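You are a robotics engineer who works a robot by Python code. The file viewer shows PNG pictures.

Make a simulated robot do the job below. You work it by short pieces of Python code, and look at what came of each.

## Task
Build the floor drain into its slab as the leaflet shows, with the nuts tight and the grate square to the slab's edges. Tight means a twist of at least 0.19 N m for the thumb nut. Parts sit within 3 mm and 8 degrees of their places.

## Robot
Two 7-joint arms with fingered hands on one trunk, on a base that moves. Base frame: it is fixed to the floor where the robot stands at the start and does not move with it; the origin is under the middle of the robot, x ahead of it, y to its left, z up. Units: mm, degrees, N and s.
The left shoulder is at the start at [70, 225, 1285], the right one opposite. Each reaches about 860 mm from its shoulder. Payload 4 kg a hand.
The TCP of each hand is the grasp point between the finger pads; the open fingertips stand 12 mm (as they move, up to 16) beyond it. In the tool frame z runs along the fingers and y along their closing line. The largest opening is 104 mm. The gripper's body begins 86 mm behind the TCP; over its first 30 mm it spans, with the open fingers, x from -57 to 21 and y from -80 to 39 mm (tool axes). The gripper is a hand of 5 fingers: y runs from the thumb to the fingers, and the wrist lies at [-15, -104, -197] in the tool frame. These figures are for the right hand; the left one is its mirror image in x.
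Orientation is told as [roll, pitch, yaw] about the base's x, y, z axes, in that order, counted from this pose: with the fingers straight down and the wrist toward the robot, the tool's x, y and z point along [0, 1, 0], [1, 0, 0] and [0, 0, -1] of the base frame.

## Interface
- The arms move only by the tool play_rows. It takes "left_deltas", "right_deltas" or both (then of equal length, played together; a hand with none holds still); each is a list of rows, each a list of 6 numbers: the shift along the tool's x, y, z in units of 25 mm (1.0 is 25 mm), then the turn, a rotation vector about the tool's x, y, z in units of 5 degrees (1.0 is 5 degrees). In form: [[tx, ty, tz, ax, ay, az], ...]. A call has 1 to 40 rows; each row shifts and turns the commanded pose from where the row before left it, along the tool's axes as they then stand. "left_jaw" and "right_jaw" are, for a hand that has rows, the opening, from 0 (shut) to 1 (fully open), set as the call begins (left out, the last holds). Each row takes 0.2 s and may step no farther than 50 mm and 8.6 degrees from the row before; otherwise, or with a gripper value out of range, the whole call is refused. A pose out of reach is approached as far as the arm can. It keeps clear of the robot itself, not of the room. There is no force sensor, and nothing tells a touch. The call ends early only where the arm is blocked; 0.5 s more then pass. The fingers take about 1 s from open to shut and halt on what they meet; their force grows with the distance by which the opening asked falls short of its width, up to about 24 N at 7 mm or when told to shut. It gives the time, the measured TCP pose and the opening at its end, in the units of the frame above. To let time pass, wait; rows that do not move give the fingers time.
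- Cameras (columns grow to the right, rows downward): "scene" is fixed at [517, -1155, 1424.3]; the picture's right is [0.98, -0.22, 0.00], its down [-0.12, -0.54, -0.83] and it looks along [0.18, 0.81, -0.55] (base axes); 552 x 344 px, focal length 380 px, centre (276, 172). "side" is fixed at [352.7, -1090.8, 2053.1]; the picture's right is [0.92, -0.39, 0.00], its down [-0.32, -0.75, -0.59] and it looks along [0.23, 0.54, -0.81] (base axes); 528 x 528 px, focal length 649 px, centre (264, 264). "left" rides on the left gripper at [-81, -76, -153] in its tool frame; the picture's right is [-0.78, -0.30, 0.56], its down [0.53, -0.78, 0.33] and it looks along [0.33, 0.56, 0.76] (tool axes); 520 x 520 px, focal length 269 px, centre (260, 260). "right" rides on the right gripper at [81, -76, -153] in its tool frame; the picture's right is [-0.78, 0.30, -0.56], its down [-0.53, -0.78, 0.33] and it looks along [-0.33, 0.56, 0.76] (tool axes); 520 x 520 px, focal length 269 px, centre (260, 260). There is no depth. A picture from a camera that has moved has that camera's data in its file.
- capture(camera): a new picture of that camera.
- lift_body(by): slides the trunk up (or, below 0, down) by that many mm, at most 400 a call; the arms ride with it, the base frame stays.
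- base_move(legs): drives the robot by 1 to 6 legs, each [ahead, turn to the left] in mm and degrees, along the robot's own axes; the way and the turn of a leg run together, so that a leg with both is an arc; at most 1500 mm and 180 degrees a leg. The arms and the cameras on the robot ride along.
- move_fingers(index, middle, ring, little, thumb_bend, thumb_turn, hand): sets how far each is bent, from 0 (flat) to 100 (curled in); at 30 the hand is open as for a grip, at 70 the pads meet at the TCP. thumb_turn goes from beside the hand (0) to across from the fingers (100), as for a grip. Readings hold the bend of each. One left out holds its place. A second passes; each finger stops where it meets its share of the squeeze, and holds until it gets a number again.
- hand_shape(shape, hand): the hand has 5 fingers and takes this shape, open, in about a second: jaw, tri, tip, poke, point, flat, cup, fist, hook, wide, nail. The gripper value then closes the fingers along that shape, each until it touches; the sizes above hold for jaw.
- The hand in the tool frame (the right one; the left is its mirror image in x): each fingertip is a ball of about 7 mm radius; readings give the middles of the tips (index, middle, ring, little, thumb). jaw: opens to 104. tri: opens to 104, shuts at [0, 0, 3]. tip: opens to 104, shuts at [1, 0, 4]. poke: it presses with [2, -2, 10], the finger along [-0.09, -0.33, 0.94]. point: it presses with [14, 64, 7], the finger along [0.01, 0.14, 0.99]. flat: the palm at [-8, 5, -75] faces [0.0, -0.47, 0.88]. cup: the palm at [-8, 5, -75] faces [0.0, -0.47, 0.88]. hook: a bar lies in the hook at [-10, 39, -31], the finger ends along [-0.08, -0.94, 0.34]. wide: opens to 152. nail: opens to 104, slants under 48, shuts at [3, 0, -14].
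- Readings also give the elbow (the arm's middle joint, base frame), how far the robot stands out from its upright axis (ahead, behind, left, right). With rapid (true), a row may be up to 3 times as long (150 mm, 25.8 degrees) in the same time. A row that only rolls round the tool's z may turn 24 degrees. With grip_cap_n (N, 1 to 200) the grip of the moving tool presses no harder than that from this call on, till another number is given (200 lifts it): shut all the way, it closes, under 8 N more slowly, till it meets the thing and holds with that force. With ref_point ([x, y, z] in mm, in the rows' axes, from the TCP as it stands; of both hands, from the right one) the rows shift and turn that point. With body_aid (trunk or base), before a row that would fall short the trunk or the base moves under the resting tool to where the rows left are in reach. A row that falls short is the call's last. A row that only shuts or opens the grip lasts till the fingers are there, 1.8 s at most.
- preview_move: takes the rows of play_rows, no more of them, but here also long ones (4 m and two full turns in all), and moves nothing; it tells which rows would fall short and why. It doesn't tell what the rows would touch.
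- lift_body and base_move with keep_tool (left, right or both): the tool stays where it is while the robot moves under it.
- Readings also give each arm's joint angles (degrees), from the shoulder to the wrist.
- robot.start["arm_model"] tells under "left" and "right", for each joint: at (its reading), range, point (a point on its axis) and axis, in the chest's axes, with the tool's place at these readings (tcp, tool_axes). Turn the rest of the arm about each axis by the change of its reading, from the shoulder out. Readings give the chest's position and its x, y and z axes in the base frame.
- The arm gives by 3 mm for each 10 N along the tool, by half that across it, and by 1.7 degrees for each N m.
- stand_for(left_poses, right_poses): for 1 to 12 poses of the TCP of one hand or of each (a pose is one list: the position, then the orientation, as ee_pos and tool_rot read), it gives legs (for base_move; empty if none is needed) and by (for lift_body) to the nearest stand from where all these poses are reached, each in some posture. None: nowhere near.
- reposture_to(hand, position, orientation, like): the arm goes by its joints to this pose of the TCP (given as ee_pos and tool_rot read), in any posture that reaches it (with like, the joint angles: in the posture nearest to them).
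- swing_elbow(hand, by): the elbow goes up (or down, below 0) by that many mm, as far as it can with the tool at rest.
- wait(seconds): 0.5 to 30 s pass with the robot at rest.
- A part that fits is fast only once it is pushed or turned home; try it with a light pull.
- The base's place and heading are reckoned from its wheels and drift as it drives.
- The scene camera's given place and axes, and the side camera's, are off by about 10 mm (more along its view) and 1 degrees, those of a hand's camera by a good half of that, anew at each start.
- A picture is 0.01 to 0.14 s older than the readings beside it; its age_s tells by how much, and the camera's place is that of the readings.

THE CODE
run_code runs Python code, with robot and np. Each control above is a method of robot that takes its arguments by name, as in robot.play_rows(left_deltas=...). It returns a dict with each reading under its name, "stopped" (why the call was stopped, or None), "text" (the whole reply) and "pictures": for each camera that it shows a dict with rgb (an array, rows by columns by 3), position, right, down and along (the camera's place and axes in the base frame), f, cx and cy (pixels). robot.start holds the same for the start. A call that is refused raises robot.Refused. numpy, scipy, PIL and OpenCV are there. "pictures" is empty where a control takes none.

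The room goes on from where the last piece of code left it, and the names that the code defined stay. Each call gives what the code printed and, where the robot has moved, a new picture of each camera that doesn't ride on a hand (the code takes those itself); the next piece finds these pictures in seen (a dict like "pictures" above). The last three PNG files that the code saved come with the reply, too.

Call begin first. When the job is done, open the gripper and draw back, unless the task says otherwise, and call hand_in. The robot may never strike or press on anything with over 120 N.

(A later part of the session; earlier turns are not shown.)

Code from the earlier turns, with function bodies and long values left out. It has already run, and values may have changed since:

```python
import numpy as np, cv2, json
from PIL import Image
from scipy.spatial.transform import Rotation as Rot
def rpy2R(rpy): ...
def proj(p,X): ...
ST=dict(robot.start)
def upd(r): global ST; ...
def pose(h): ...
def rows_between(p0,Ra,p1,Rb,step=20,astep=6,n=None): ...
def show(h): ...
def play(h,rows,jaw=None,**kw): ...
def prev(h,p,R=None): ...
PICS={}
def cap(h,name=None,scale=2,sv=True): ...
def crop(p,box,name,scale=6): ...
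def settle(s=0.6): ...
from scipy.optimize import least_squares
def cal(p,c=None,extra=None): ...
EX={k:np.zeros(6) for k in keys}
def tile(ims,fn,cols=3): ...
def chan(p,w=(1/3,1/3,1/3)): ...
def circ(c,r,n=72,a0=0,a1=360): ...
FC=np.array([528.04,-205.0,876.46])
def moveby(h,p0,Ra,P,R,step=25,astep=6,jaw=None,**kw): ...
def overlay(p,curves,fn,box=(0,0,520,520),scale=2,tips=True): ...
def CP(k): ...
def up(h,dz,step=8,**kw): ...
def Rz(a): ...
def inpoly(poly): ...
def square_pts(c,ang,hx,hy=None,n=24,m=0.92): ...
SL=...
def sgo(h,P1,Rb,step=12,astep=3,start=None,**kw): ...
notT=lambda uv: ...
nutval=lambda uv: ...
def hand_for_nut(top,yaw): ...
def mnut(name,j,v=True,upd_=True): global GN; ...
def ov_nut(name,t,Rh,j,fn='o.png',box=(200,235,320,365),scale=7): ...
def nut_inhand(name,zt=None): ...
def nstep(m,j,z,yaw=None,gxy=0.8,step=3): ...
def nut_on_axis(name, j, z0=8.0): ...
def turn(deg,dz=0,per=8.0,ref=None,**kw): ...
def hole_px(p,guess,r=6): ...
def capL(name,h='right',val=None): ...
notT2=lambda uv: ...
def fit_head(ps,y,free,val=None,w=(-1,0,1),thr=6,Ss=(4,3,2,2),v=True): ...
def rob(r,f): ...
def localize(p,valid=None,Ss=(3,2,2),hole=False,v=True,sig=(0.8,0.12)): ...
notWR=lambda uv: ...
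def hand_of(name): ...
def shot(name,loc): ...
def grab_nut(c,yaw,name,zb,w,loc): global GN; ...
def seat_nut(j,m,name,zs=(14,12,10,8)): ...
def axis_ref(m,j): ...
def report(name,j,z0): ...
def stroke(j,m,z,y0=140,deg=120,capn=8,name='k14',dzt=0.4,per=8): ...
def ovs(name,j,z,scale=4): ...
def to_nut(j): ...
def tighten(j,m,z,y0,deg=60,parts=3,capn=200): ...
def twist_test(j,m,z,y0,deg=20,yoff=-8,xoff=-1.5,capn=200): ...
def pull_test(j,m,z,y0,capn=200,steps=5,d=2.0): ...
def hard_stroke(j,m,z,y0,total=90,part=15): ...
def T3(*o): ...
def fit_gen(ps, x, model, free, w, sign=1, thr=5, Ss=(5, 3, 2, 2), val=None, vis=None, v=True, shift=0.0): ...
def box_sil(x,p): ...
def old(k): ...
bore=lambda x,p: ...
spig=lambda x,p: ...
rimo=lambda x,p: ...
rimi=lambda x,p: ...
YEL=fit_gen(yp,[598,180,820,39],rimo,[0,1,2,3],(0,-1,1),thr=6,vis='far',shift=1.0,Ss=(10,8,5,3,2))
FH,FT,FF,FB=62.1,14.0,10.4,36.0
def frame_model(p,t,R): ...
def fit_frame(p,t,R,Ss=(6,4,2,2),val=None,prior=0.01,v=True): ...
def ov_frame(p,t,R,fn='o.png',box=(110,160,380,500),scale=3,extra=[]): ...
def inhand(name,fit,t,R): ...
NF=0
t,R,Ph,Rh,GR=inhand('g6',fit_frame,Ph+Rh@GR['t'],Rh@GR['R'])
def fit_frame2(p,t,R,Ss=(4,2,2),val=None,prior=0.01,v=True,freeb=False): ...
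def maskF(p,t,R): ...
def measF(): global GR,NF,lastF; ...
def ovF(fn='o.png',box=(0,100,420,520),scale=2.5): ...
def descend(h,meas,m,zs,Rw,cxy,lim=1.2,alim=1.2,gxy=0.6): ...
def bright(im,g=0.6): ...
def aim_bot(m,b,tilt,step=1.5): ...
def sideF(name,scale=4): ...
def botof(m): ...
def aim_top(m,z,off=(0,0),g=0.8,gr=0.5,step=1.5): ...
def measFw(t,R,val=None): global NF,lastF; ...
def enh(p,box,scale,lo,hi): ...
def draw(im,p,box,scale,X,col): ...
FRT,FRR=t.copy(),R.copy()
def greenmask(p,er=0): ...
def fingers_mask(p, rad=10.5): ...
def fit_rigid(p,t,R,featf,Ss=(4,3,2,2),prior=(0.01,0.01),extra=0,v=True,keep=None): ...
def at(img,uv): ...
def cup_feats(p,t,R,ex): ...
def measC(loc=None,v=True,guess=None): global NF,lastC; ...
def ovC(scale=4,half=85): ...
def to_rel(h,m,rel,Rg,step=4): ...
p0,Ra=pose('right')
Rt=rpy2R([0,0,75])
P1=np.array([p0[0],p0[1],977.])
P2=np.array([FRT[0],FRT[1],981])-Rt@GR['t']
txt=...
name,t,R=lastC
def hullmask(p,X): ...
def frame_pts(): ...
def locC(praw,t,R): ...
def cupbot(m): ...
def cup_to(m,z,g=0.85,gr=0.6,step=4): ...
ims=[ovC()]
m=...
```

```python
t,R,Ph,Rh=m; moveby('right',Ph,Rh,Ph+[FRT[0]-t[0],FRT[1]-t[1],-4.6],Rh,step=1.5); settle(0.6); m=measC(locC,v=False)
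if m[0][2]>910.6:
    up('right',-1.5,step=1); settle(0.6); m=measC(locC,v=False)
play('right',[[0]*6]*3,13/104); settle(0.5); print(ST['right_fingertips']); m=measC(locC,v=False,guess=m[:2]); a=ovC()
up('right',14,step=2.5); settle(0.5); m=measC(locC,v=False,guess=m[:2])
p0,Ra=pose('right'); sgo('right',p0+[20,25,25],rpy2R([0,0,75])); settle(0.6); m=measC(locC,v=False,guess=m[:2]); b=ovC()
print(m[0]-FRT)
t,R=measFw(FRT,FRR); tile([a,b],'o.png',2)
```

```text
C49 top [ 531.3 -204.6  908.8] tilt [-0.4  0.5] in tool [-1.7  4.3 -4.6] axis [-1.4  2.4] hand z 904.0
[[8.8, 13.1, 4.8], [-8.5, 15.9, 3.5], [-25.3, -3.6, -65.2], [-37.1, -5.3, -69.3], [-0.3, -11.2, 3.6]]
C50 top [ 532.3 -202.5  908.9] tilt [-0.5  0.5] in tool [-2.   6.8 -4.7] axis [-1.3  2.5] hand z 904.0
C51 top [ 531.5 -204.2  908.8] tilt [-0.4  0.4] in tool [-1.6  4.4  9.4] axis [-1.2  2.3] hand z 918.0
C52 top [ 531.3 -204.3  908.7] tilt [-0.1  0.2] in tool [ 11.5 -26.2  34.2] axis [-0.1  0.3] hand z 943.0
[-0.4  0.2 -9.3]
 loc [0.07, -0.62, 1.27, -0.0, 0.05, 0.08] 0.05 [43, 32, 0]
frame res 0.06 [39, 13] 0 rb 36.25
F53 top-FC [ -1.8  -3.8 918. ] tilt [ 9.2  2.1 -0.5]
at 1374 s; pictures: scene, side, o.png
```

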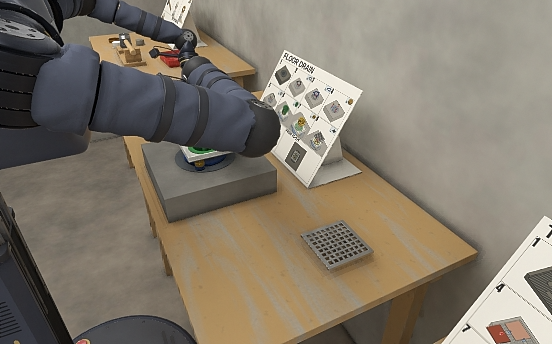

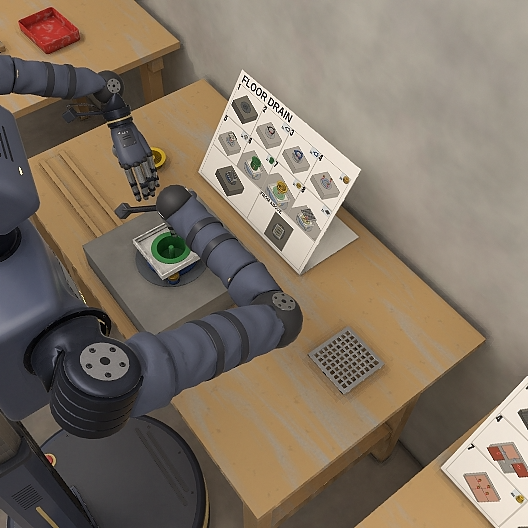

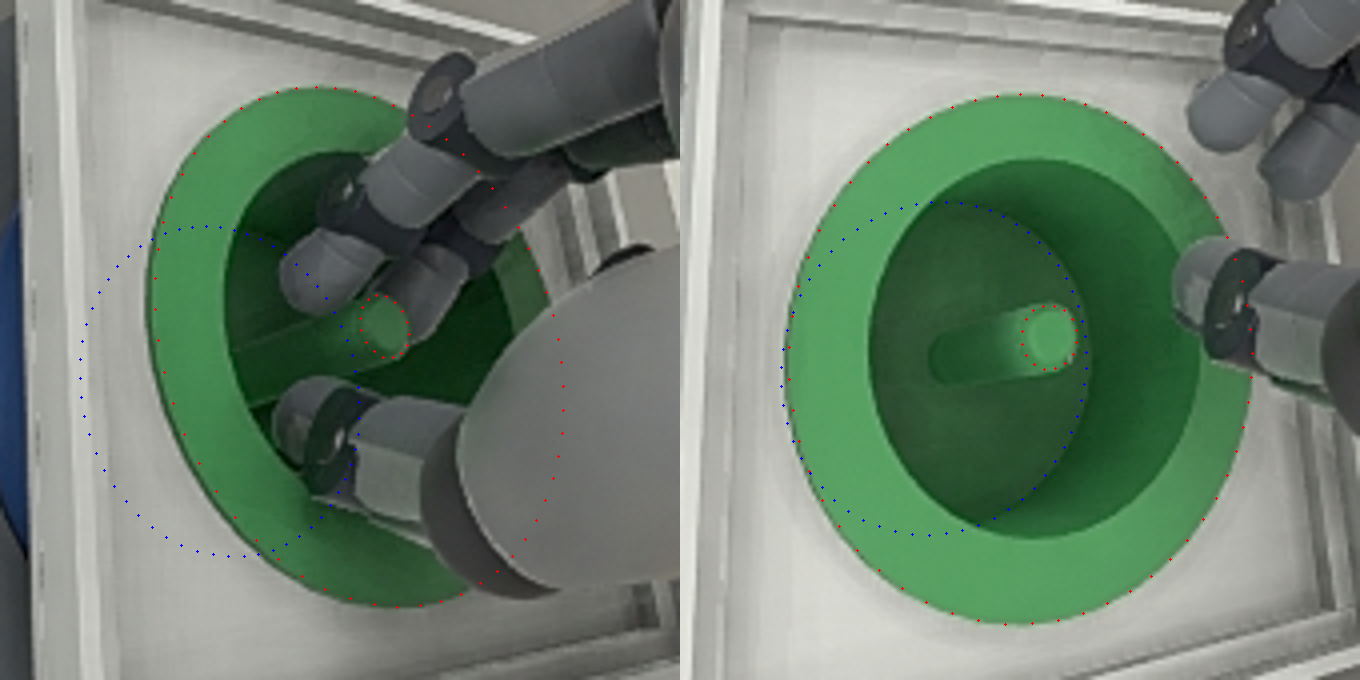

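```python
CUPT=m[0].copy()
p0,Ra=pose('right'); r=sgo('right',[p0[0],p0[1]-20,975],Ra,step=20); r=sgo('right',[585,-440,960],rpy2R([0,0,90]),step=25); print(r['stopped'])
r=sgo('left',[520,70,930],rpy2R([0,0,-60]),step=20,astep=5)
upd(robot.hand_shape(shape='tri',hand='left')); play('left',[[0]*6]*2,0.95,grip_cap_n=200)
print(YEL)
for nm,P_,y in (('y1',[YEL[0]+15,YEL[1]-25,880],-50),('y2',[YEL[0]-40,YEL[1]+10,865],-30),('y3',[YEL[0],YEL[1],860],-10)):
    txt=prev('left',P_,rpy2R([0,0,y]))['text']
    if not txt.startswith('every'): break
    r=sgo('left',P_,rpy2R([0,0,y]),step=15,astep=4); settle(0.6); cap('left',nm,sv=False); show('left')
ims=[]
for k in ['y1','y2','y3']:
    p=CP(k); u,v=proj(p,[YEL[0],YEL[1],812]).astype(int); box=(u-65,v-65,u+65,v+65)
    ims.append(bright(overlay(p,[(circ([YEL[0],YEL[1],819.8],38.9,60)[0],(255,0,0)),(circ([YEL[0],YEL[1],819.8],11,16)[0],(255,0,0)),(circ([YEL[0],YEL[1],799.7],31,60)[0],(0,0,255))],None,box=box,scale=5,tips=False),0.75))
tile(ims,'o.png',3); print(ST['left_fingertips'])
```

```text
None
[589.7 170.4 819.8  38.9]
every row is in reach
left fingertips at the last pose, as now bent (base frame): [[631.0, 98.0, 875.0], [647.0, 106.0, 876.0], [618.0, 165.0, 935.0], [627.0, 173.0, 942.0], [567.0, 187.0, 878.0]]
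left pos [607.3, 145.0, 880.6] rot [-0.2, 0.1, -50.6] w 97.4 q [68.4, 58.0, -96.2, 42.6, 141.7, -65.2, -98.9] t 1385.6
every row is in reach
left fingertips at the last pose, as now bent (base frame): [[590.0, 146.0, 859.0], [602.0, 159.0, 860.0], [555.0, 204.0, 919.0], [560.0, 215.0, 926.0], [499.0, 207.0, 862.0]]
left pos [551.4, 178.6, 863.5] rot [0.0, 0.0, -29.9] w 97.4 q [62.0, 71.0, -94.7, 57.1, 144.7, -47.8, -87.2] t 1388.1
every row is in reach
left fingertips at the last pose, as now bent (base frame): [[639.0, 153.0, 855.0], [646.0, 169.0, 856.0], [586.0, 196.0, 915.0], [587.0, 208.0, 922.0], [532.0, 180.0, 858.0]]
left pos [589.2, 169.1, 860.9] rot [-0.3, -0.4, -10.2] w 97.4 q [67.6, 70.4, -102.5, 64.8, 137.9, -29.4, -61.0] t 1390.6
[[-7.8, 51.4, 4.9], [9.0, 56.6, 4.3], [25.9, -7.1, -54.6], [37.2, -8.1, -61.7], [0.8, -57.2, 1.9]]
at 1391 s; pictures: scene, side, o.png
```

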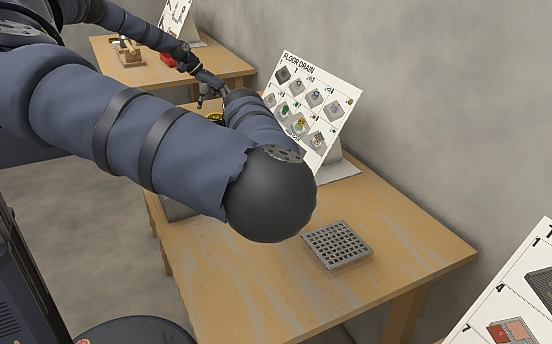

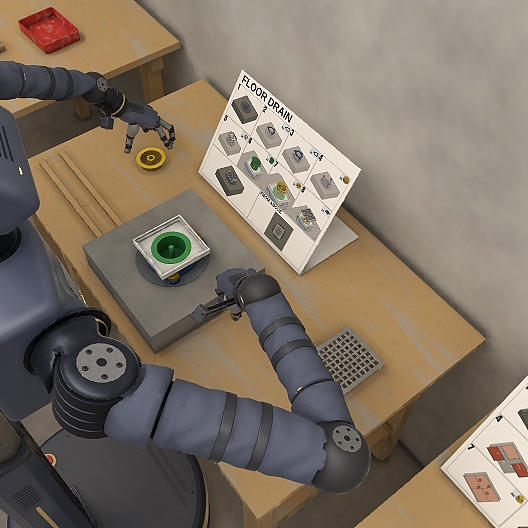

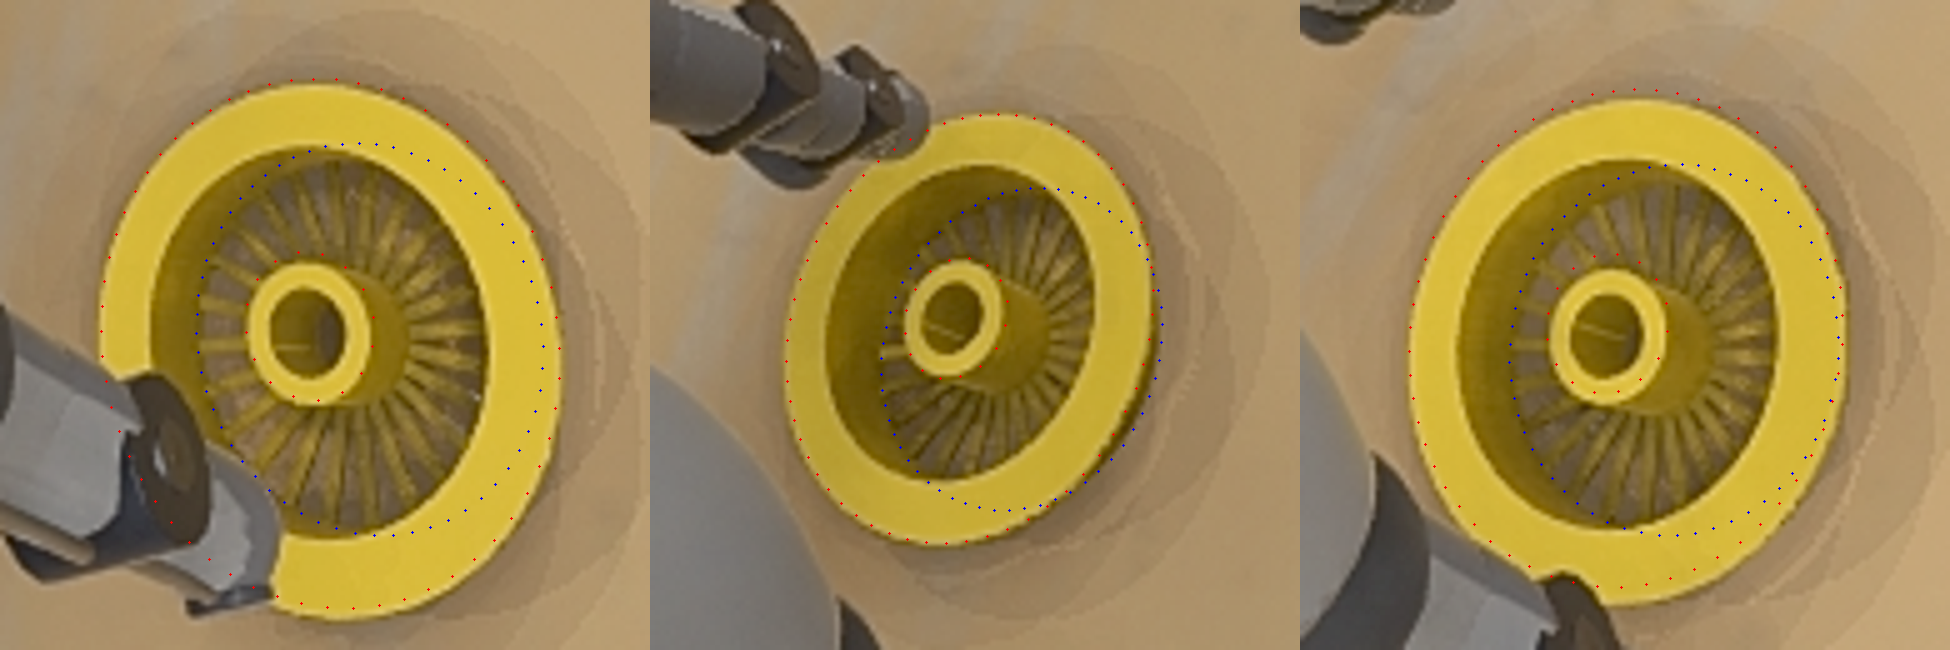

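```python
YM=dict(ro=38.9,th=1.5,ri=29.0,rh=10.8,rhi=6.6,rb=30.5,h=20.0)
def yellowmask(p):
    im=p['rgb'].astype(float); return (im[...,1]-im[...,2])/(im[...,1]+8)>0.58
def yel_feats(p,t,R,ex):
    c=dict(YM)
    for k,e in zip(['ri','rh','rhi','rb'],ex): c[k]+=e
    if '_y' not in p: p['_y']=chan(p,(0,-1,1)); p['_l']=chan(p,(.5,.5,0)); p['_ym']=yellowmask(p)
    g,l,gm=p['_y'],p['_l'],p['_ym']; cam=R.T@(p['position']-t)
    X,N=circ([0,0,0],c['ro'],90); near=((X-cam)*N).sum(1)<0; X[near,2]-=c['th']*0.5
    F=[(X,N,g,1,6,lambda i,uv,n:(at(gm,uv-2*n)>0.5)&(at(gm,uv+2*n)<0.5))]
    X,N=circ([0,0,0],c['ri'],72); F.append((X,N,l,1,5,lambda i,uv,n:(at(gm,uv+2*n)>0.5)))
    X,N=circ([0,0,0],c['rh'],30); F.append((X,N,l,-1,5,lambda i,uv,n:(at(gm,uv-1.5*n)>0.5)))
    X,N=circ([0,0,0],c['rhi'],24); F.append((X,N,l,1,5,lambda i,uv,n:(at(gm,uv+1.5*n)>0.5)))
    return F
for k in ['y1','y2','y3']:
    p=CP(k); ty,Ry=fit_rigid(p,[YEL[0],YEL[1],819.8],np.eye(3),yel_feats,Ss=(6,3,2,2),extra=3); print(k,np.round(ty,1),np.round(np.degrees(Rot.from_matrix(Ry).as_rotvec()),1))
p0,Ra=pose('left')
for y in (-31,-121):
    Rg=rpy2R([0,0,-31]); Pa=np.array([ty[0],ty[1],820.]); Pb=Pa+[0,0,135]; Rt=rpy2R([0,0,y]); Pc=np.array([FRT[0],FRT[1],955.])
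    rows=rows_between(p0,Ra,Pa,Rg,45,8)+rows_between(Pa,Rg,Pb,Rg,45,8)+rows_between(Pb,Rg,Pc,Rt,30,8)+rows_between(Pc,Rt,Pc-[0,0,40],Rt,45,8)
    print(y,len(rows),robot.preview_move(left_deltas=rows)['text'])
```

```text
res 0.05 [73, 58, 30, 24] [-0.2 -0.3 -0. ]
y1 [589.3 171.5 820.4] [ 0.  -0.   4.5]
 res 0.04 [81, 72, 30, 24] [-0.2 -0.3 -0. ]
y2 [586.7 170.1 824.6] [ -0.1   0.  -54.5]
 res 0.04 [86, 72, 30, 24] [-0.2 -0.3 -0. ]
y3 [587.7 171.4 820.2] [ 0.  -0.  -0.2]
-31 20 every row is in reach
left fingertips at the last pose, as now bent (base frame): [[575.0, -238.0, 908.0], [588.0, -226.0, 910.0], [541.0, -180.0, 969.0], [547.0, -169.0, 976.0], [485.0, -175.0, 912.0]]
-121 20 every row is in reach
left fingertips at the last pose, as now bent (base frame): [[501.0, -245.0, 909.0], [513.0, -258.0, 910.0], [560.0, -211.0, 969.0], [571.0, -217.0, 976.0], [564.0, -155.0, 912.0]]
at 1391 s; pictures: scene, side
```

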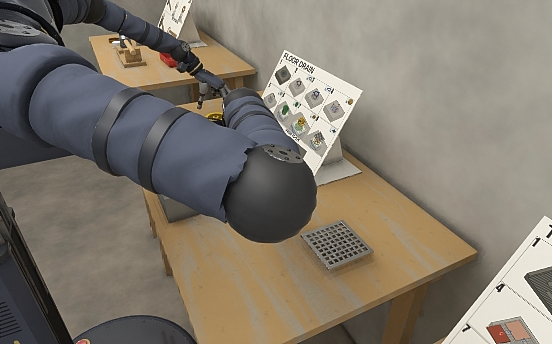

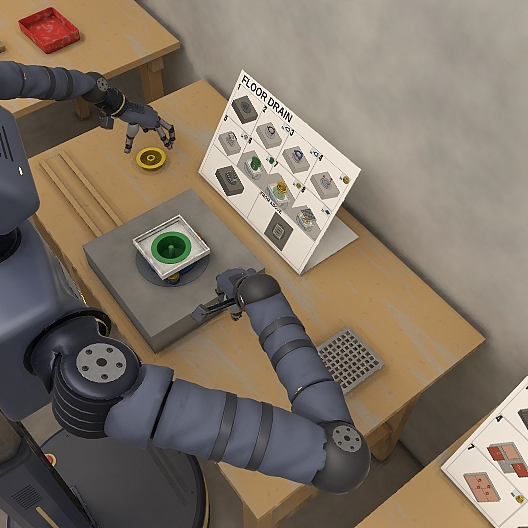

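```python
YM.update(ri=28.8,rh=10.5)
def measY(loc=None,v=False,guess=None,h='left'):
    global NF,lastY
    NF+=1; name='Y%d'%NF; cap(h,name,sv=False); EX.pop(name,None)
    Ph,Rh=hand_of(name); p=CP(name)
    t,R=guess if guess is not None else (Ph+Rh@GR['t'],Rh@GR['R'])
    if loc:
        EX[name]=loc(PICS[name],t,R); Ph,Rh=hand_of(name); p=CP(name)
        if guess is None: t,R=Ph+Rh@GR['t'],Rh@GR['R']
    for Ss in ((7,4),(3,2,2)):
        t,R=fit_rigid(p,t,R,yel_feats,Ss=Ss,v=v,prior=(0.01,0.05))
        rv=np.cross([0,0,1.],R[:,2]); R=Rot.from_rotvec(rv).as_matrix()
    GR.update(t=Rh.T@(t-Ph),R=Rh.T@R); lastY=(name,t,R)
    print(name,'top',np.round(t,1),'tilt',np.round(np.degrees(rv[:2]),1),'in tool',np.round(GR['t'],1),'axis',np.round(np.degrees(GR['R'][:2,2]),1),'hand z',round(Ph[2],1))
    return t,R,Ph,Rh
def ovY(scale=3.6,half=90,extra=[]):
    name,t,R=lastY; p=CP(name); u,v=proj(p,t-[0,0,5]).astype(int)
    return bright(overlay(p,[(t+circ([0,0,0],38.9,60)[0]@R.T,(255,0,0)),(t+circ([0,0,0],6.6,16)[0]@R.T,(255,0,0)),(t+circ([0,0,-20],30.5,60)[0]@R.T,(0,0,255))]+extra,None,box=(u-half,v-half,u+half,v+half),scale=scale,tips=False),0.75)
Rg=rpy2R([0,0,-31])
r=sgo('left',[ty[0],ty[1],845],Rg,step=10,astep=4); settle(0.6)
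m=measY(guess=(ty,np.eye(3)))
to_rel('left',m,[0,0,12],Rg); m=measY(guess=m[:2])
to_rel('left',m,[0,0,-0.3],Rg,3); m=measY(guess=m[:2])
if np.linalg.norm(GR['t']-[0,0,-0.3])>0.9: to_rel('left',m,[0,0,-0.3],Rg,3); m=measY(guess=m[:2])
show('left'); print(ST['left_fingertips']); Image.fromarray(ovY()).save('o.png')
```

```text
Y54 top [590.3 168.9 819.6] tilt [-0.1 -0.1] in tool [ 0.1  0.9 25.1] axis [ 0.1 -0.3] hand z 844.7
Y55 top [590.1 171.1 819.1] tilt [-0.1 -0.1] in tool [ 0.3 -0.2 12.5] axis [0.2 0.2] hand z 831.5
Y56 top [588.9 169.8 820.3] tilt [-0.1 -0.3] in tool [-1.2  0.2 -1.2] axis [ 0.  -0.4] hand z 819.0
Y57 top [589.5 169.4 820.6] tilt [-0.1 -0.2] in tool [ 0.1  0.8 -0.4] axis [-0.4 -0.2] hand z 820.2
left pos [589.9, 170.1, 820.2] rot [-0.4, -0.1, -31.1] w 97.4 q [55.3, 58.3, -86.4, 40.2, 143.4, -52.1, -91.4] t 1398.0
[[-7.8, 51.4, 4.9], [9.0, 56.6, 4.3], [25.9, -7.1, -54.6], [37.2, -8.1, -61.7], [0.8, -57.2, 1.9]]
at 1398 s; pictures: scene, side, o.png
```

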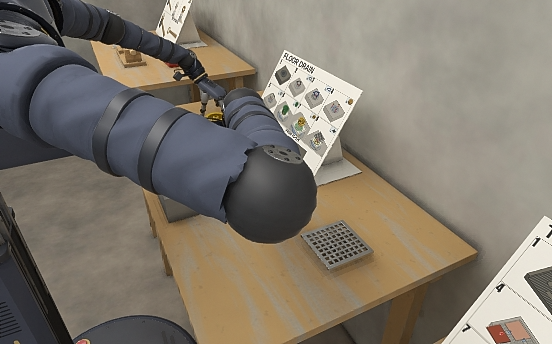

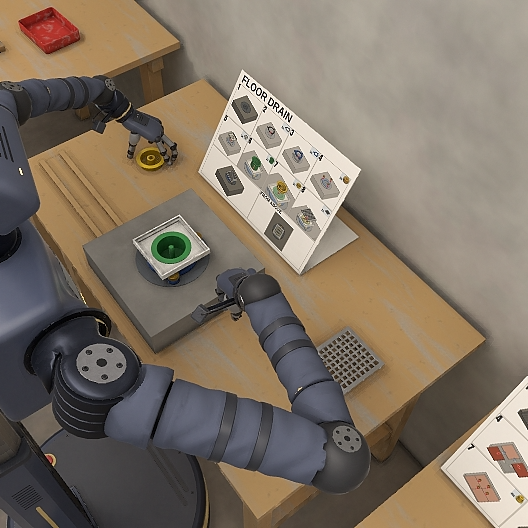

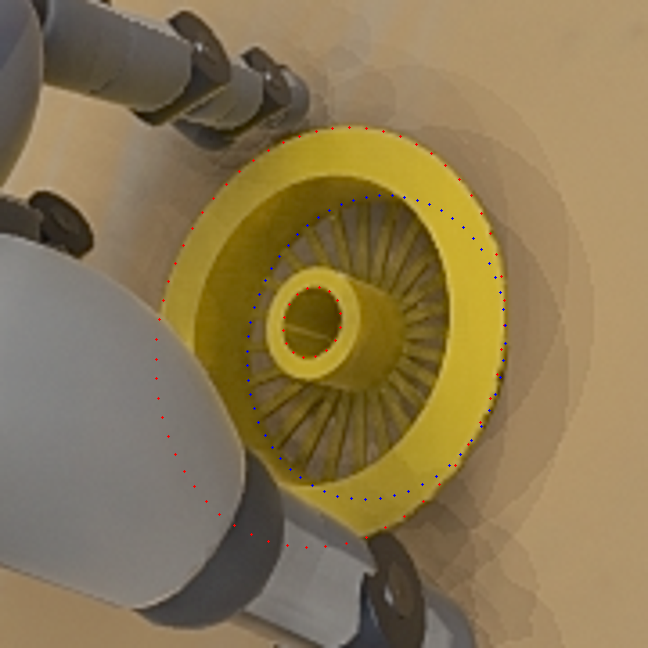

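```python
play('left',[[0]*6],0.0,grip_cap_n=3); settle(1.0); show('left'); print(ST['left_fingertips'])
m=measY(guess=m[:2]); a=ovY()
up('left',10,step=3); settle(0.7); print(ST['left_fingertips'])
m=measY(); settle(4.0); m=measY(); b=ovY(); print(ST['left_fingertips'],ST['left_grip_width'])
tile([a,b],'o.png',2)
```

```text
left pos [590.0, 170.1, 820.1] rot [-0.4, -0.1, -31.2] w 70.9 q [55.3, 58.3, -86.4, 40.2, 143.4, -52.1, -91.4] t 1400.7
[[-7.3, 49.3, 5.7], [9.4, 40.7, 3.7], [25.5, -6.4, -60.1], [35.8, -7.6, -66.1], [0.3, -39.4, 3.4]]
Y58 top [594.  166.5 824.7] tilt [ 2.6 -6.1] in tool [-0.1  6.1 -4.5] axis [-5.8 -3.9] hand z 820.2
[[-7.3, 49.3, 5.7], [9.4, 40.7, 3.7], [25.5, -6.4, -60.1], [35.8, -7.6, -66.1], [-0.6, -39.9, 3.1]]
Y59 top [593.5 166.9 835.4] tilt [ 2.8 -6. ] in tool [-0.4  5.9 -4.6] axis [-5.8 -3.6] hand z 830.8
Y60 top [593.7 167.  835.4] tilt [ 2.8 -5.9] in tool [-0.3  5.9 -4.6] axis [-5.8 -3.5] hand z 830.8
[[-7.3, 49.3, 5.7], [9.4, 40.7, 3.7], [25.5, -6.4, -60.1], [35.8, -7.6, -66.1], [0.2, -39.2, 3.3]] 70.7
at 1407 s; pictures: scene, side, o.png
```

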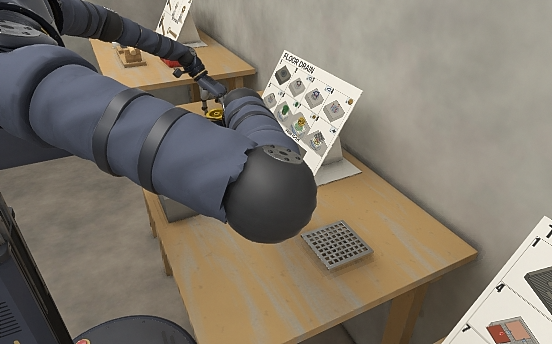

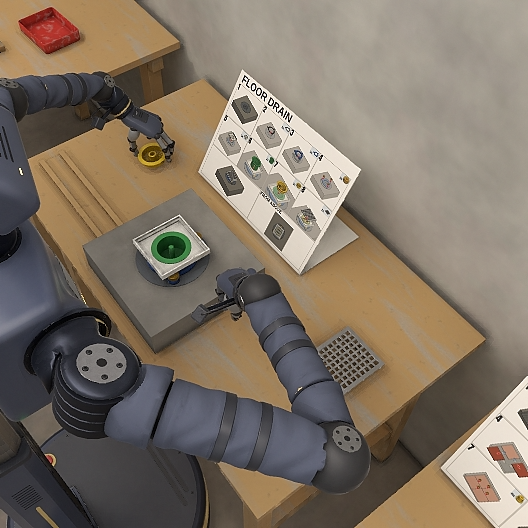

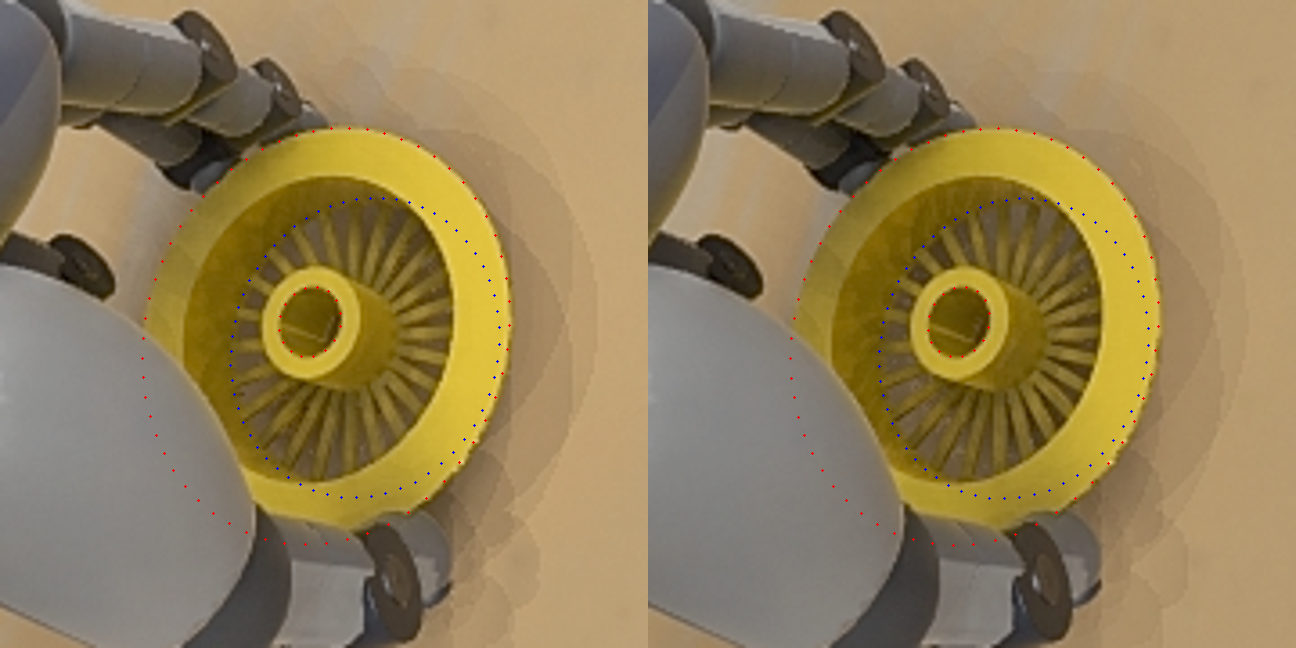

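```python
up('left',-12,step=3); settle(0.6); m=measY()
play('left',[[0]*6]*3,0.95); settle(0.6)
m=measY(guess=(np.array([m[0][0],m[0][1],820.]),np.eye(3))); print(ST['left_fingertips'])
tgt=[0.3,0,2.4]
for i in range(3):
    to_rel('left',m,tgt,Rg,3); m=measY(guess=m[:2])
    if np.linalg.norm((GR['t']-tgt)*[1,0.5,1.5])<0.8: break
Image.fromarray(ovY()).save('o.png')
```

```text
Y61 top [594.  166.8 822.5] tilt [ 0.4 -4.6] in tool [ 0.   5.9 -5. ] axis [-3.1 -3.7] hand z 817.5
Y62 top [594.4 167.3 820.1] tilt [-0.1 -0.3] in tool [ 0.6  6.  -2.5] axis [-0.4 -0.3] hand z 817.5
[[-9.2, 55.6, 4.6], [8.8, 56.6, 4.4], [24.6, -7.3, -55.0], [35.4, -8.3, -61.1], [-0.2, -56.6, 1.7]]
Y63 top [596.4 165.9 820.5] tilt [ 0.  -0.2] in tool [0.3 0.4 1.6] axis [ 0.  -0.4] hand z 822.1
Y64 top [595.6 167.1 820.2] tilt [-0.1 -0.2] in tool [-0.1  0.5  2.8] axis [0.2 0.1] hand z 823.0
at 1413 s; pictures: scene, side, o.png
```

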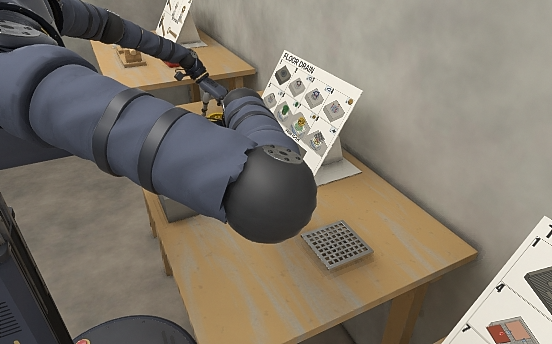

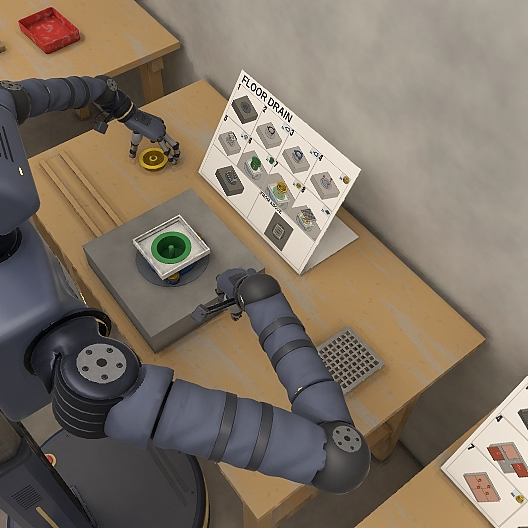

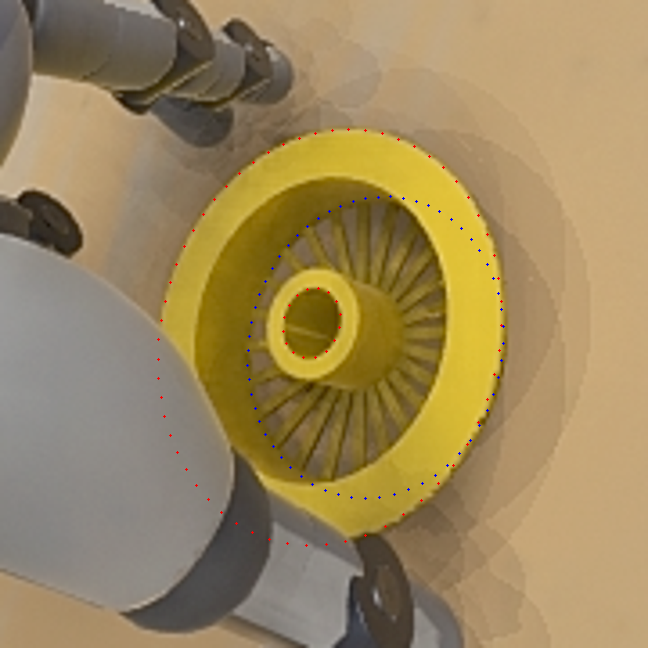

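```python
play('left',[[0]*6]*2,85/104); settle(0.5); print(ST['left_fingertips'])
play('left',[[0]*6],0.0,grip_cap_n=3); settle(1.0); print(ST['left_fingertips'],ST['left_grip_width'])
m=measY(guess=m[:2]); a=ovY()
up('left',8,step=3); settle(0.7); print(ST['left_fingertips'])
m=measY(); settle(4.0); m=measY(); b=ovY(); print(ST['left_fingertips'],ST['left_grip_width'])
tile([a,b],'o.png',2)
```

```text
[[-9.0, 50.2, 4.1], [9.4, 50.1, 4.0], [24.8, -6.5, -54.3], [35.9, -8.0, -61.4], [0.3, -50.7, 2.2]]
[[-9.6, 43.4, 4.1], [9.1, 43.1, 3.1], [25.0, -6.1, -59.9], [36.1, -7.2, -66.3], [-0.4, -43.7, 3.5]] 71.4
Y65 top [597.1 167.7 820.2] tilt [-0.1 -0.1] in tool [1.2 1.3 2.9] axis [0.3 0.2] hand z 823.1
[[-9.6, 43.4, 4.1], [9.1, 43.1, 3.1], [25.0, -6.1, -59.9], [36.1, -7.2, -66.3], [-0.4, -43.7, 3.5]]
Y66 top [598.3 167.9 827.2] tilt [ 0.  -0.8] in tool [1.2 1.2 3.3] axis [-0.2 -0.3] hand z 830.6
Y67 top [598.3 167.9 827.2] tilt [ 0.  -0.8] in tool [1.2 1.2 3.3] axis [-0.2 -0.3] hand z 830.6
[[-9.6, 43.4, 4.1], [9.1, 43.1, 3.1], [25.0, -6.1, -59.9], [36.1, -7.2, -66.3], [-0.4, -43.7, 3.5]] 71.4
at 1422 s; pictures: scene, side, o.png
```

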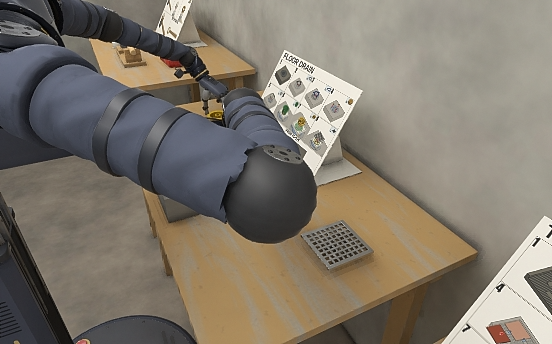

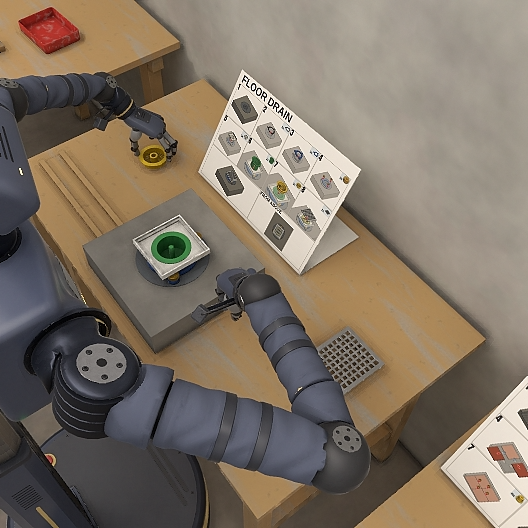

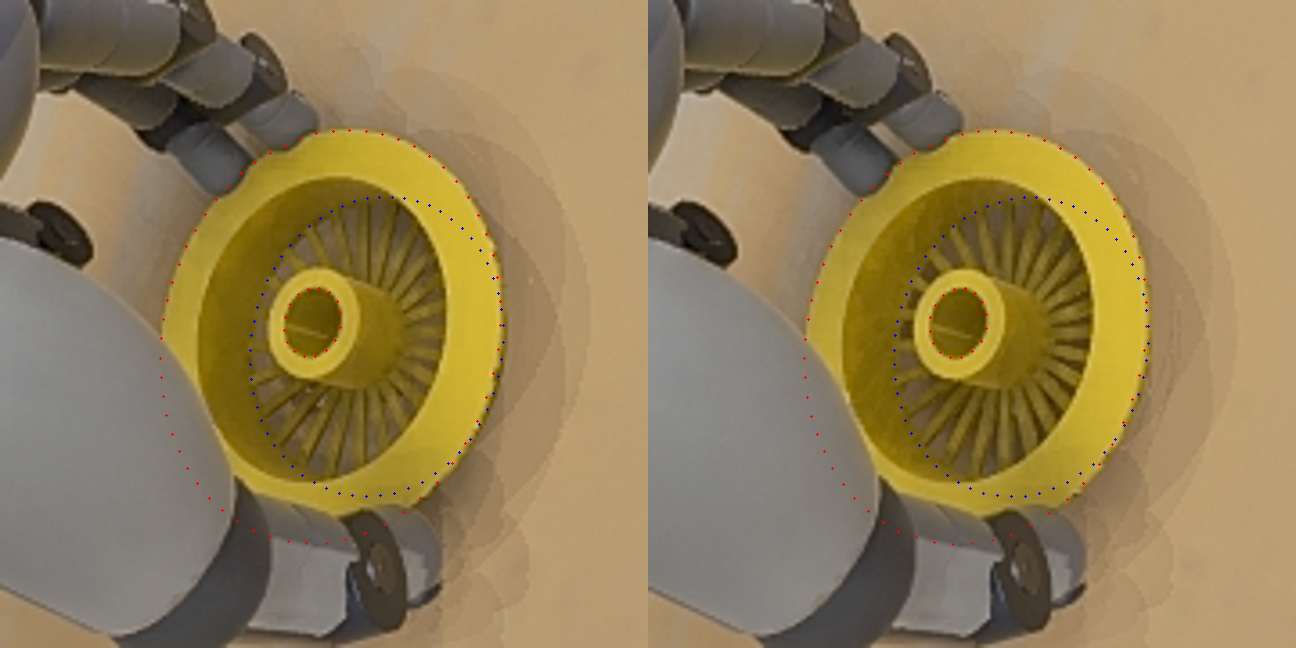

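```python
G0=dict(GR); p0,Ra=pose('left')
sgo('left',p0+[-25,-30,4],Ra,step=9,start=(p0,Ra)); sgo('left',p0+[-10,-45,0],Ra,step=9,start=(p0+[-25,-30,4],Ra)); settle(2.0); m=measY()
if np.linalg.norm(GR['t']-G0['t'])<0.6:
    p0,Ra=pose('left'); r=sgo('left',[560,70,905],Rg,step=10); print(r['stopped']); settle(0.5); m=measY()
    if np.linalg.norm(GR['t']-G0['t'])<0.8:
        r=sgo('left',[540,-60,952],Rg,step=13); print(r['stopped'])
        r=sgo('left',np.array([CUPT[0],CUPT[1],949])-Rg@GR['t'],Rg,step=12); print(r['stopped']); settle(0.6); m=measY()
show('left'); name,t,R=lastY
overlay(CP(name),[(t+circ([0,0,0],38.9,60)[0]@R.T,(255,0,0)),(circ(CUPT,44.8,60)[0],(0,0,255)),(FRT+square_pts([0,0,0],0,FH,n=24)[0]@FRR.T,(255,0,255)),(square_pts(SL[:3],*SL[3:],n=30)[0],(0,255,255)),(circ(FC,83.94,120)[0],(255,255,0))],'o.png',tips=False);
```

```text
Y68 top [586.3 123.3 827.5] tilt [-0.4 -0.8] in tool [1.3 1.2 3.4] axis [-0.2 -0.4] hand z 830.9
None
Y69 top [562.3  68.9 901.5] tilt [ 0.2 -0.3] in tool [1.3 1.2 3.4] axis [-0.2 -0.3] hand z 904.9
None
None
Y70 top [ 516.6 -212.   963.9] tilt [16.7 18.7] in tool [-12.3  -7.9 -12.7] axis [-4.3 23.7] hand z 951.3
left pos [531.7, -203.5, 950.8] rot [0.3, 0.2, -31.0] w 8.7 q [64.4, 69.8, -91.8, 133.9, 46.1, -45.1, 32.0] t 1439.6
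at 1440 s; pictures: scene, side, o.png
```

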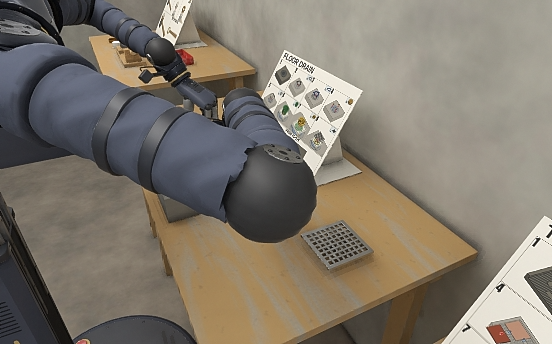

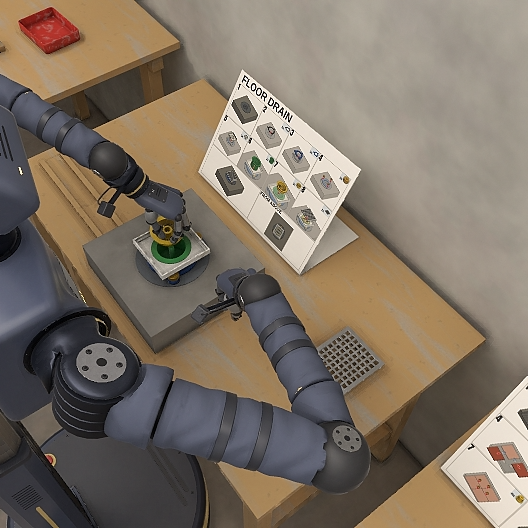

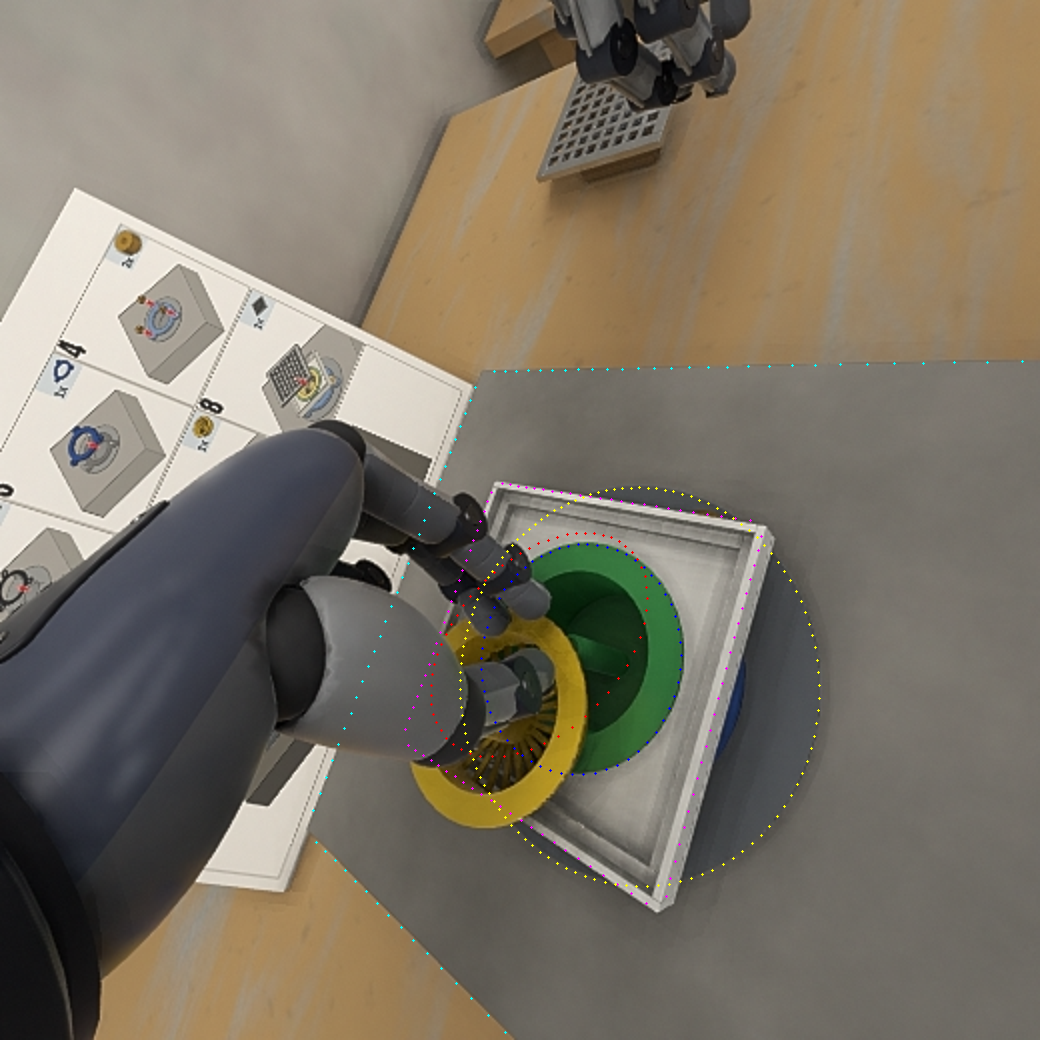

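```python
print(ST['left_fingertips'])
p=CP(lastY[0]); Ph,Rh=hand_of(lastY[0])
a=bright(overlay(p,[],None,box=(180,260,340,430),scale=5,tips=True),0.75)
cap('right','ry1',sv=False); q=CP('ry1'); u,v=proj(q,[FC[0],FC[1],935]).astype(int); print(u,v)
b=bright(overlay(q,[],None,box=(u-64,max(v-68,0),u+64,max(v-68,0)+136),scale=6.25,tips=False),0.75)
tile([a,b],'o.png',2)
crop(seen['side'],(125,185,225,285),'s.png',8)
```

```text
[[-8.8, 9.2, 5.1], [9.1, 11.3, 3.5], [24.8, -6.8, -55.3], [36.5, -7.8, -62.4], [0.6, -14.7, 2.6]]
278 113
at 1440 s; pictures: o.png, s.png
```

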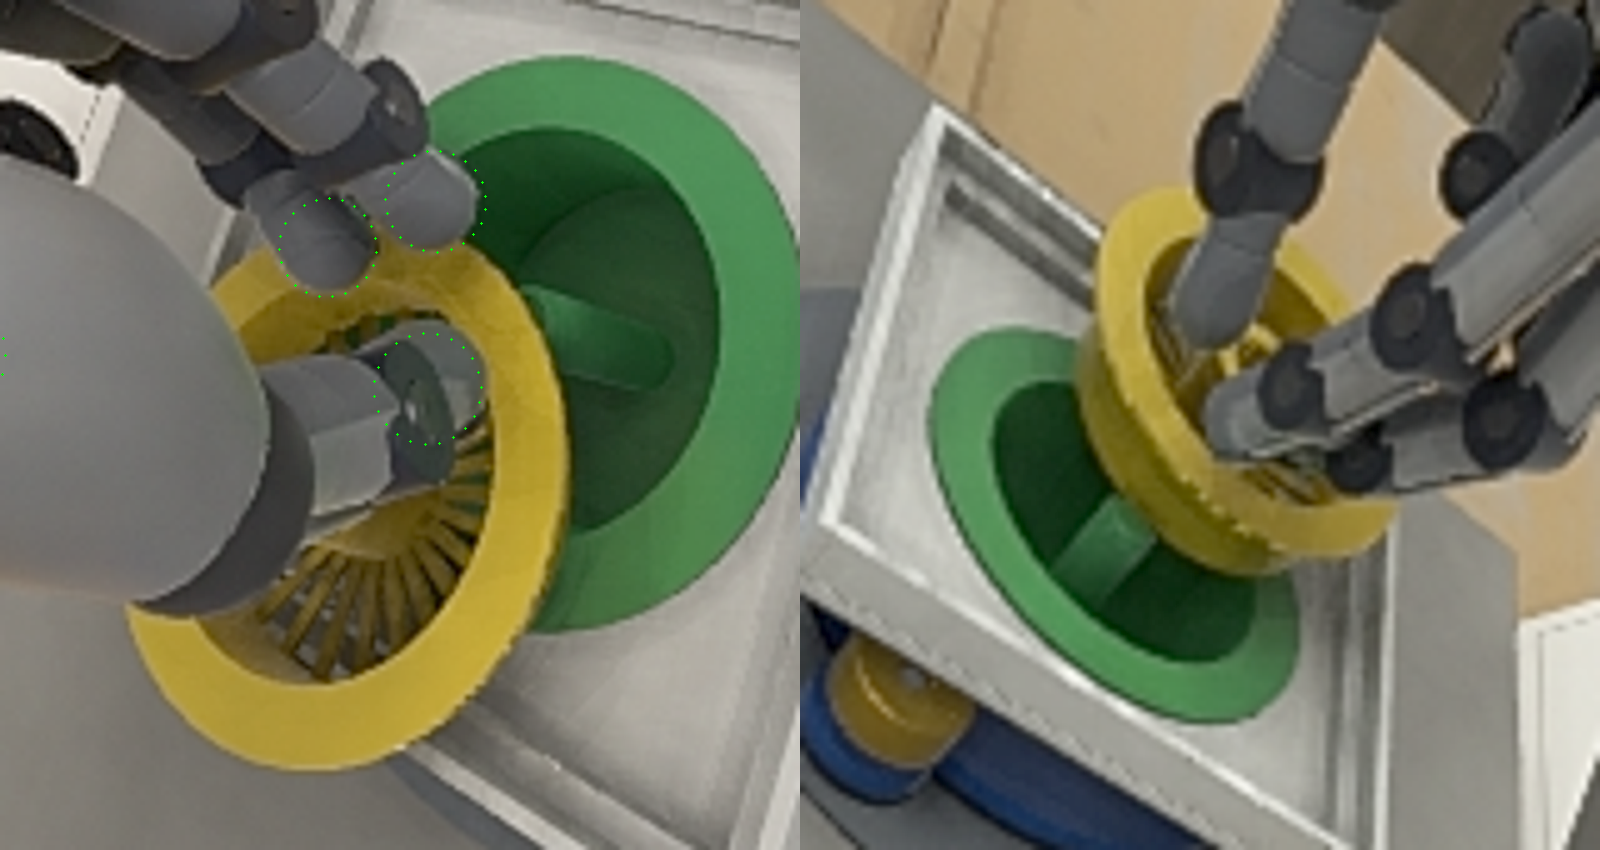

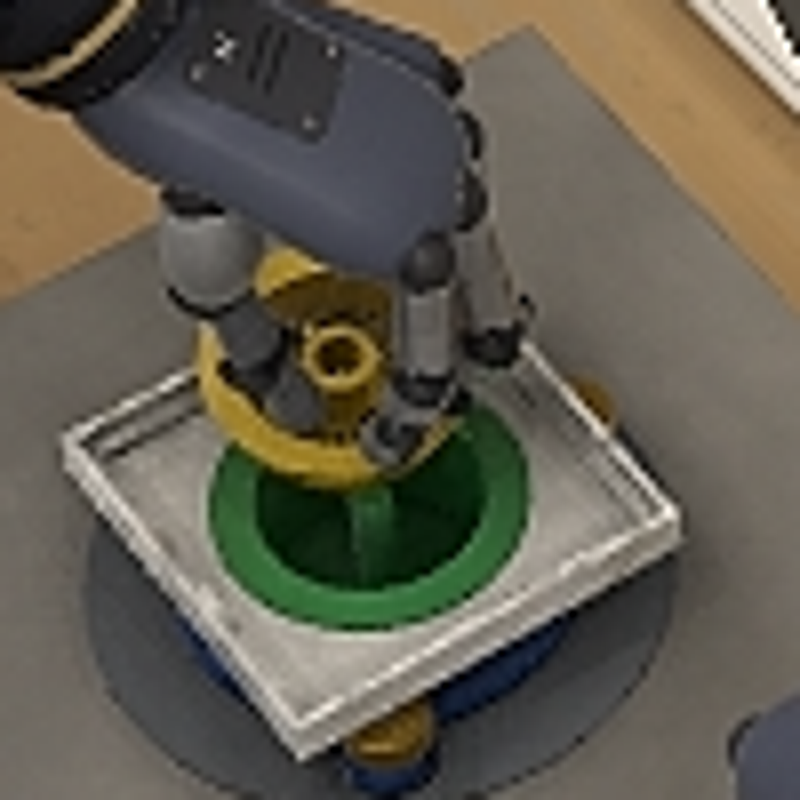

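```python
p=CP(lastY[0]); q=CP('ry1')
# outer flange points picked from the crops
ptsL=np.array([[130,610],[160,690],[230,750],[320,770],[420,735],[500,650],[555,550],[570,450],[545,330],[490,255],[215,290]])/5+[180,260]
ptsR=(np.array([[1180,187],[1125,205],[1097,260],[1105,350],[1160,440],[1240,520],[1320,555],[1375,545],[1397,505],[1345,290]])-[800,0])/6.25+[278-64,113-68]
from scipy.spatial import cKDTree
def res(x):
    Rr=Rot.from_rotvec(np.radians([x[3],x[4],0])).as_matrix(); X=x[:3]+circ([0,0,0],38.9,1500)[0]@Rr.T
    return np.r_[cKDTree(proj(p,X)).query(ptsL)[0],cKDTree(proj(q,X)).query(ptsR)[0]]
best=min((least_squares(res,np.array([530,-178,935,a,b],float),diff_step=1e-3,x_scale=1) for a in (10,20) for b in (-10,0,10)),key=lambda s:s.cost)
print(best.x,np.round(best.fun,1))
ty=best.x[:3]; Ry=Rot.from_rotvec(np.radians([*best.x[3:],0])).as_matrix()
ty,Ry=fit_rigid(p,ty,Ry,yel_feats,Ss=(4,3,2),prior=(0.01,0.05)); Ry=Rot.from_rotvec(np.cross([0,0,1.],Ry[:,2])).as_matrix(); print(ty,np.degrees(Rot.from_matrix(Ry).as_rotvec()), 'rel cup',ty-CUPT)
Ph,Rh=hand_of(lastY[0]); T=Ph+np.array(ST['left_fingertips'])@Rh.T; Tl=(T-ty)@Ry; print('tips in strainer frame',np.round(Tl,1),np.round(np.hypot(Tl[:,0],Tl[:,1]),1))
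B=ty+circ([0,0,-20],30.5,12)[0]@Ry.T; print(np.round(np.c_[(B-FRT)@FRR[:,:2],B[:,2]],1))
def ovYw(p,t,R,half=70,scale=5,extra=[]):
    u,v=proj(p,t-[0,0,8]).astype(int)
    return bright(overlay(p,[(t+circ([0,0,0],38.9,60)[0]@R.T,(255,0,0)),(t+circ([0,0,0],6.6,16)[0]@R.T,(255,0,0)),(t+circ([0,0,-20],30.5,60)[0]@R.T,(0,0,255))]+extra,None,box=(u-half,v-half,u+half,v+half),scale=scale,tips=False),0.75)
tile([ovYw(p,ty,Ry,80,5),ovYw(q,ty,Ry,50,8)],'o.png',2)
```

```text
[ 534.3 -175.3  935.6    7.5    2.2] [0.6 0.5 0.1 0.2 0.  0.8 0.7 0.8 0.5 0.2 0.9 0.6 0.8 0.4 0.2 1.  0.9 0.  1.1 0.3 1. ]
 res 0.08 [42, 45, 0, 0] []
[ 535.2 -174.2  934.2] [7.4 1.8 0. ] rel cup [ 3.9 30.1 25.4]
tips in strainer frame [[ -2.6 -41.6  17.4]
 [  8.4 -27.3  17.6]
 [ -0.8   2.6  72.9]
 [  4.2  13.9  78.8]
 [-18.3 -21.1  16.9]] [41.7 28.5  2.7 14.5 28. ]
[[ 23.7 -40.5 913.4]
 [ 39.4 -40.2 915.5]
 [ 52.8 -32.2 917.3]
 [ 60.5 -18.4 918.3]
 [ 60.3  -2.6 918.2]
 [ 52.3  11.  917.1]
 [ 38.6  18.7 915.3]
 [ 23.   18.4 913.2]
 [  9.5  10.3 911.4]
 [  1.9  -3.4 910.4]
 [  2.1 -19.2 910.4]
 [ 10.1 -32.8 911.5]]
at 1440 s; pictures: o.png
```

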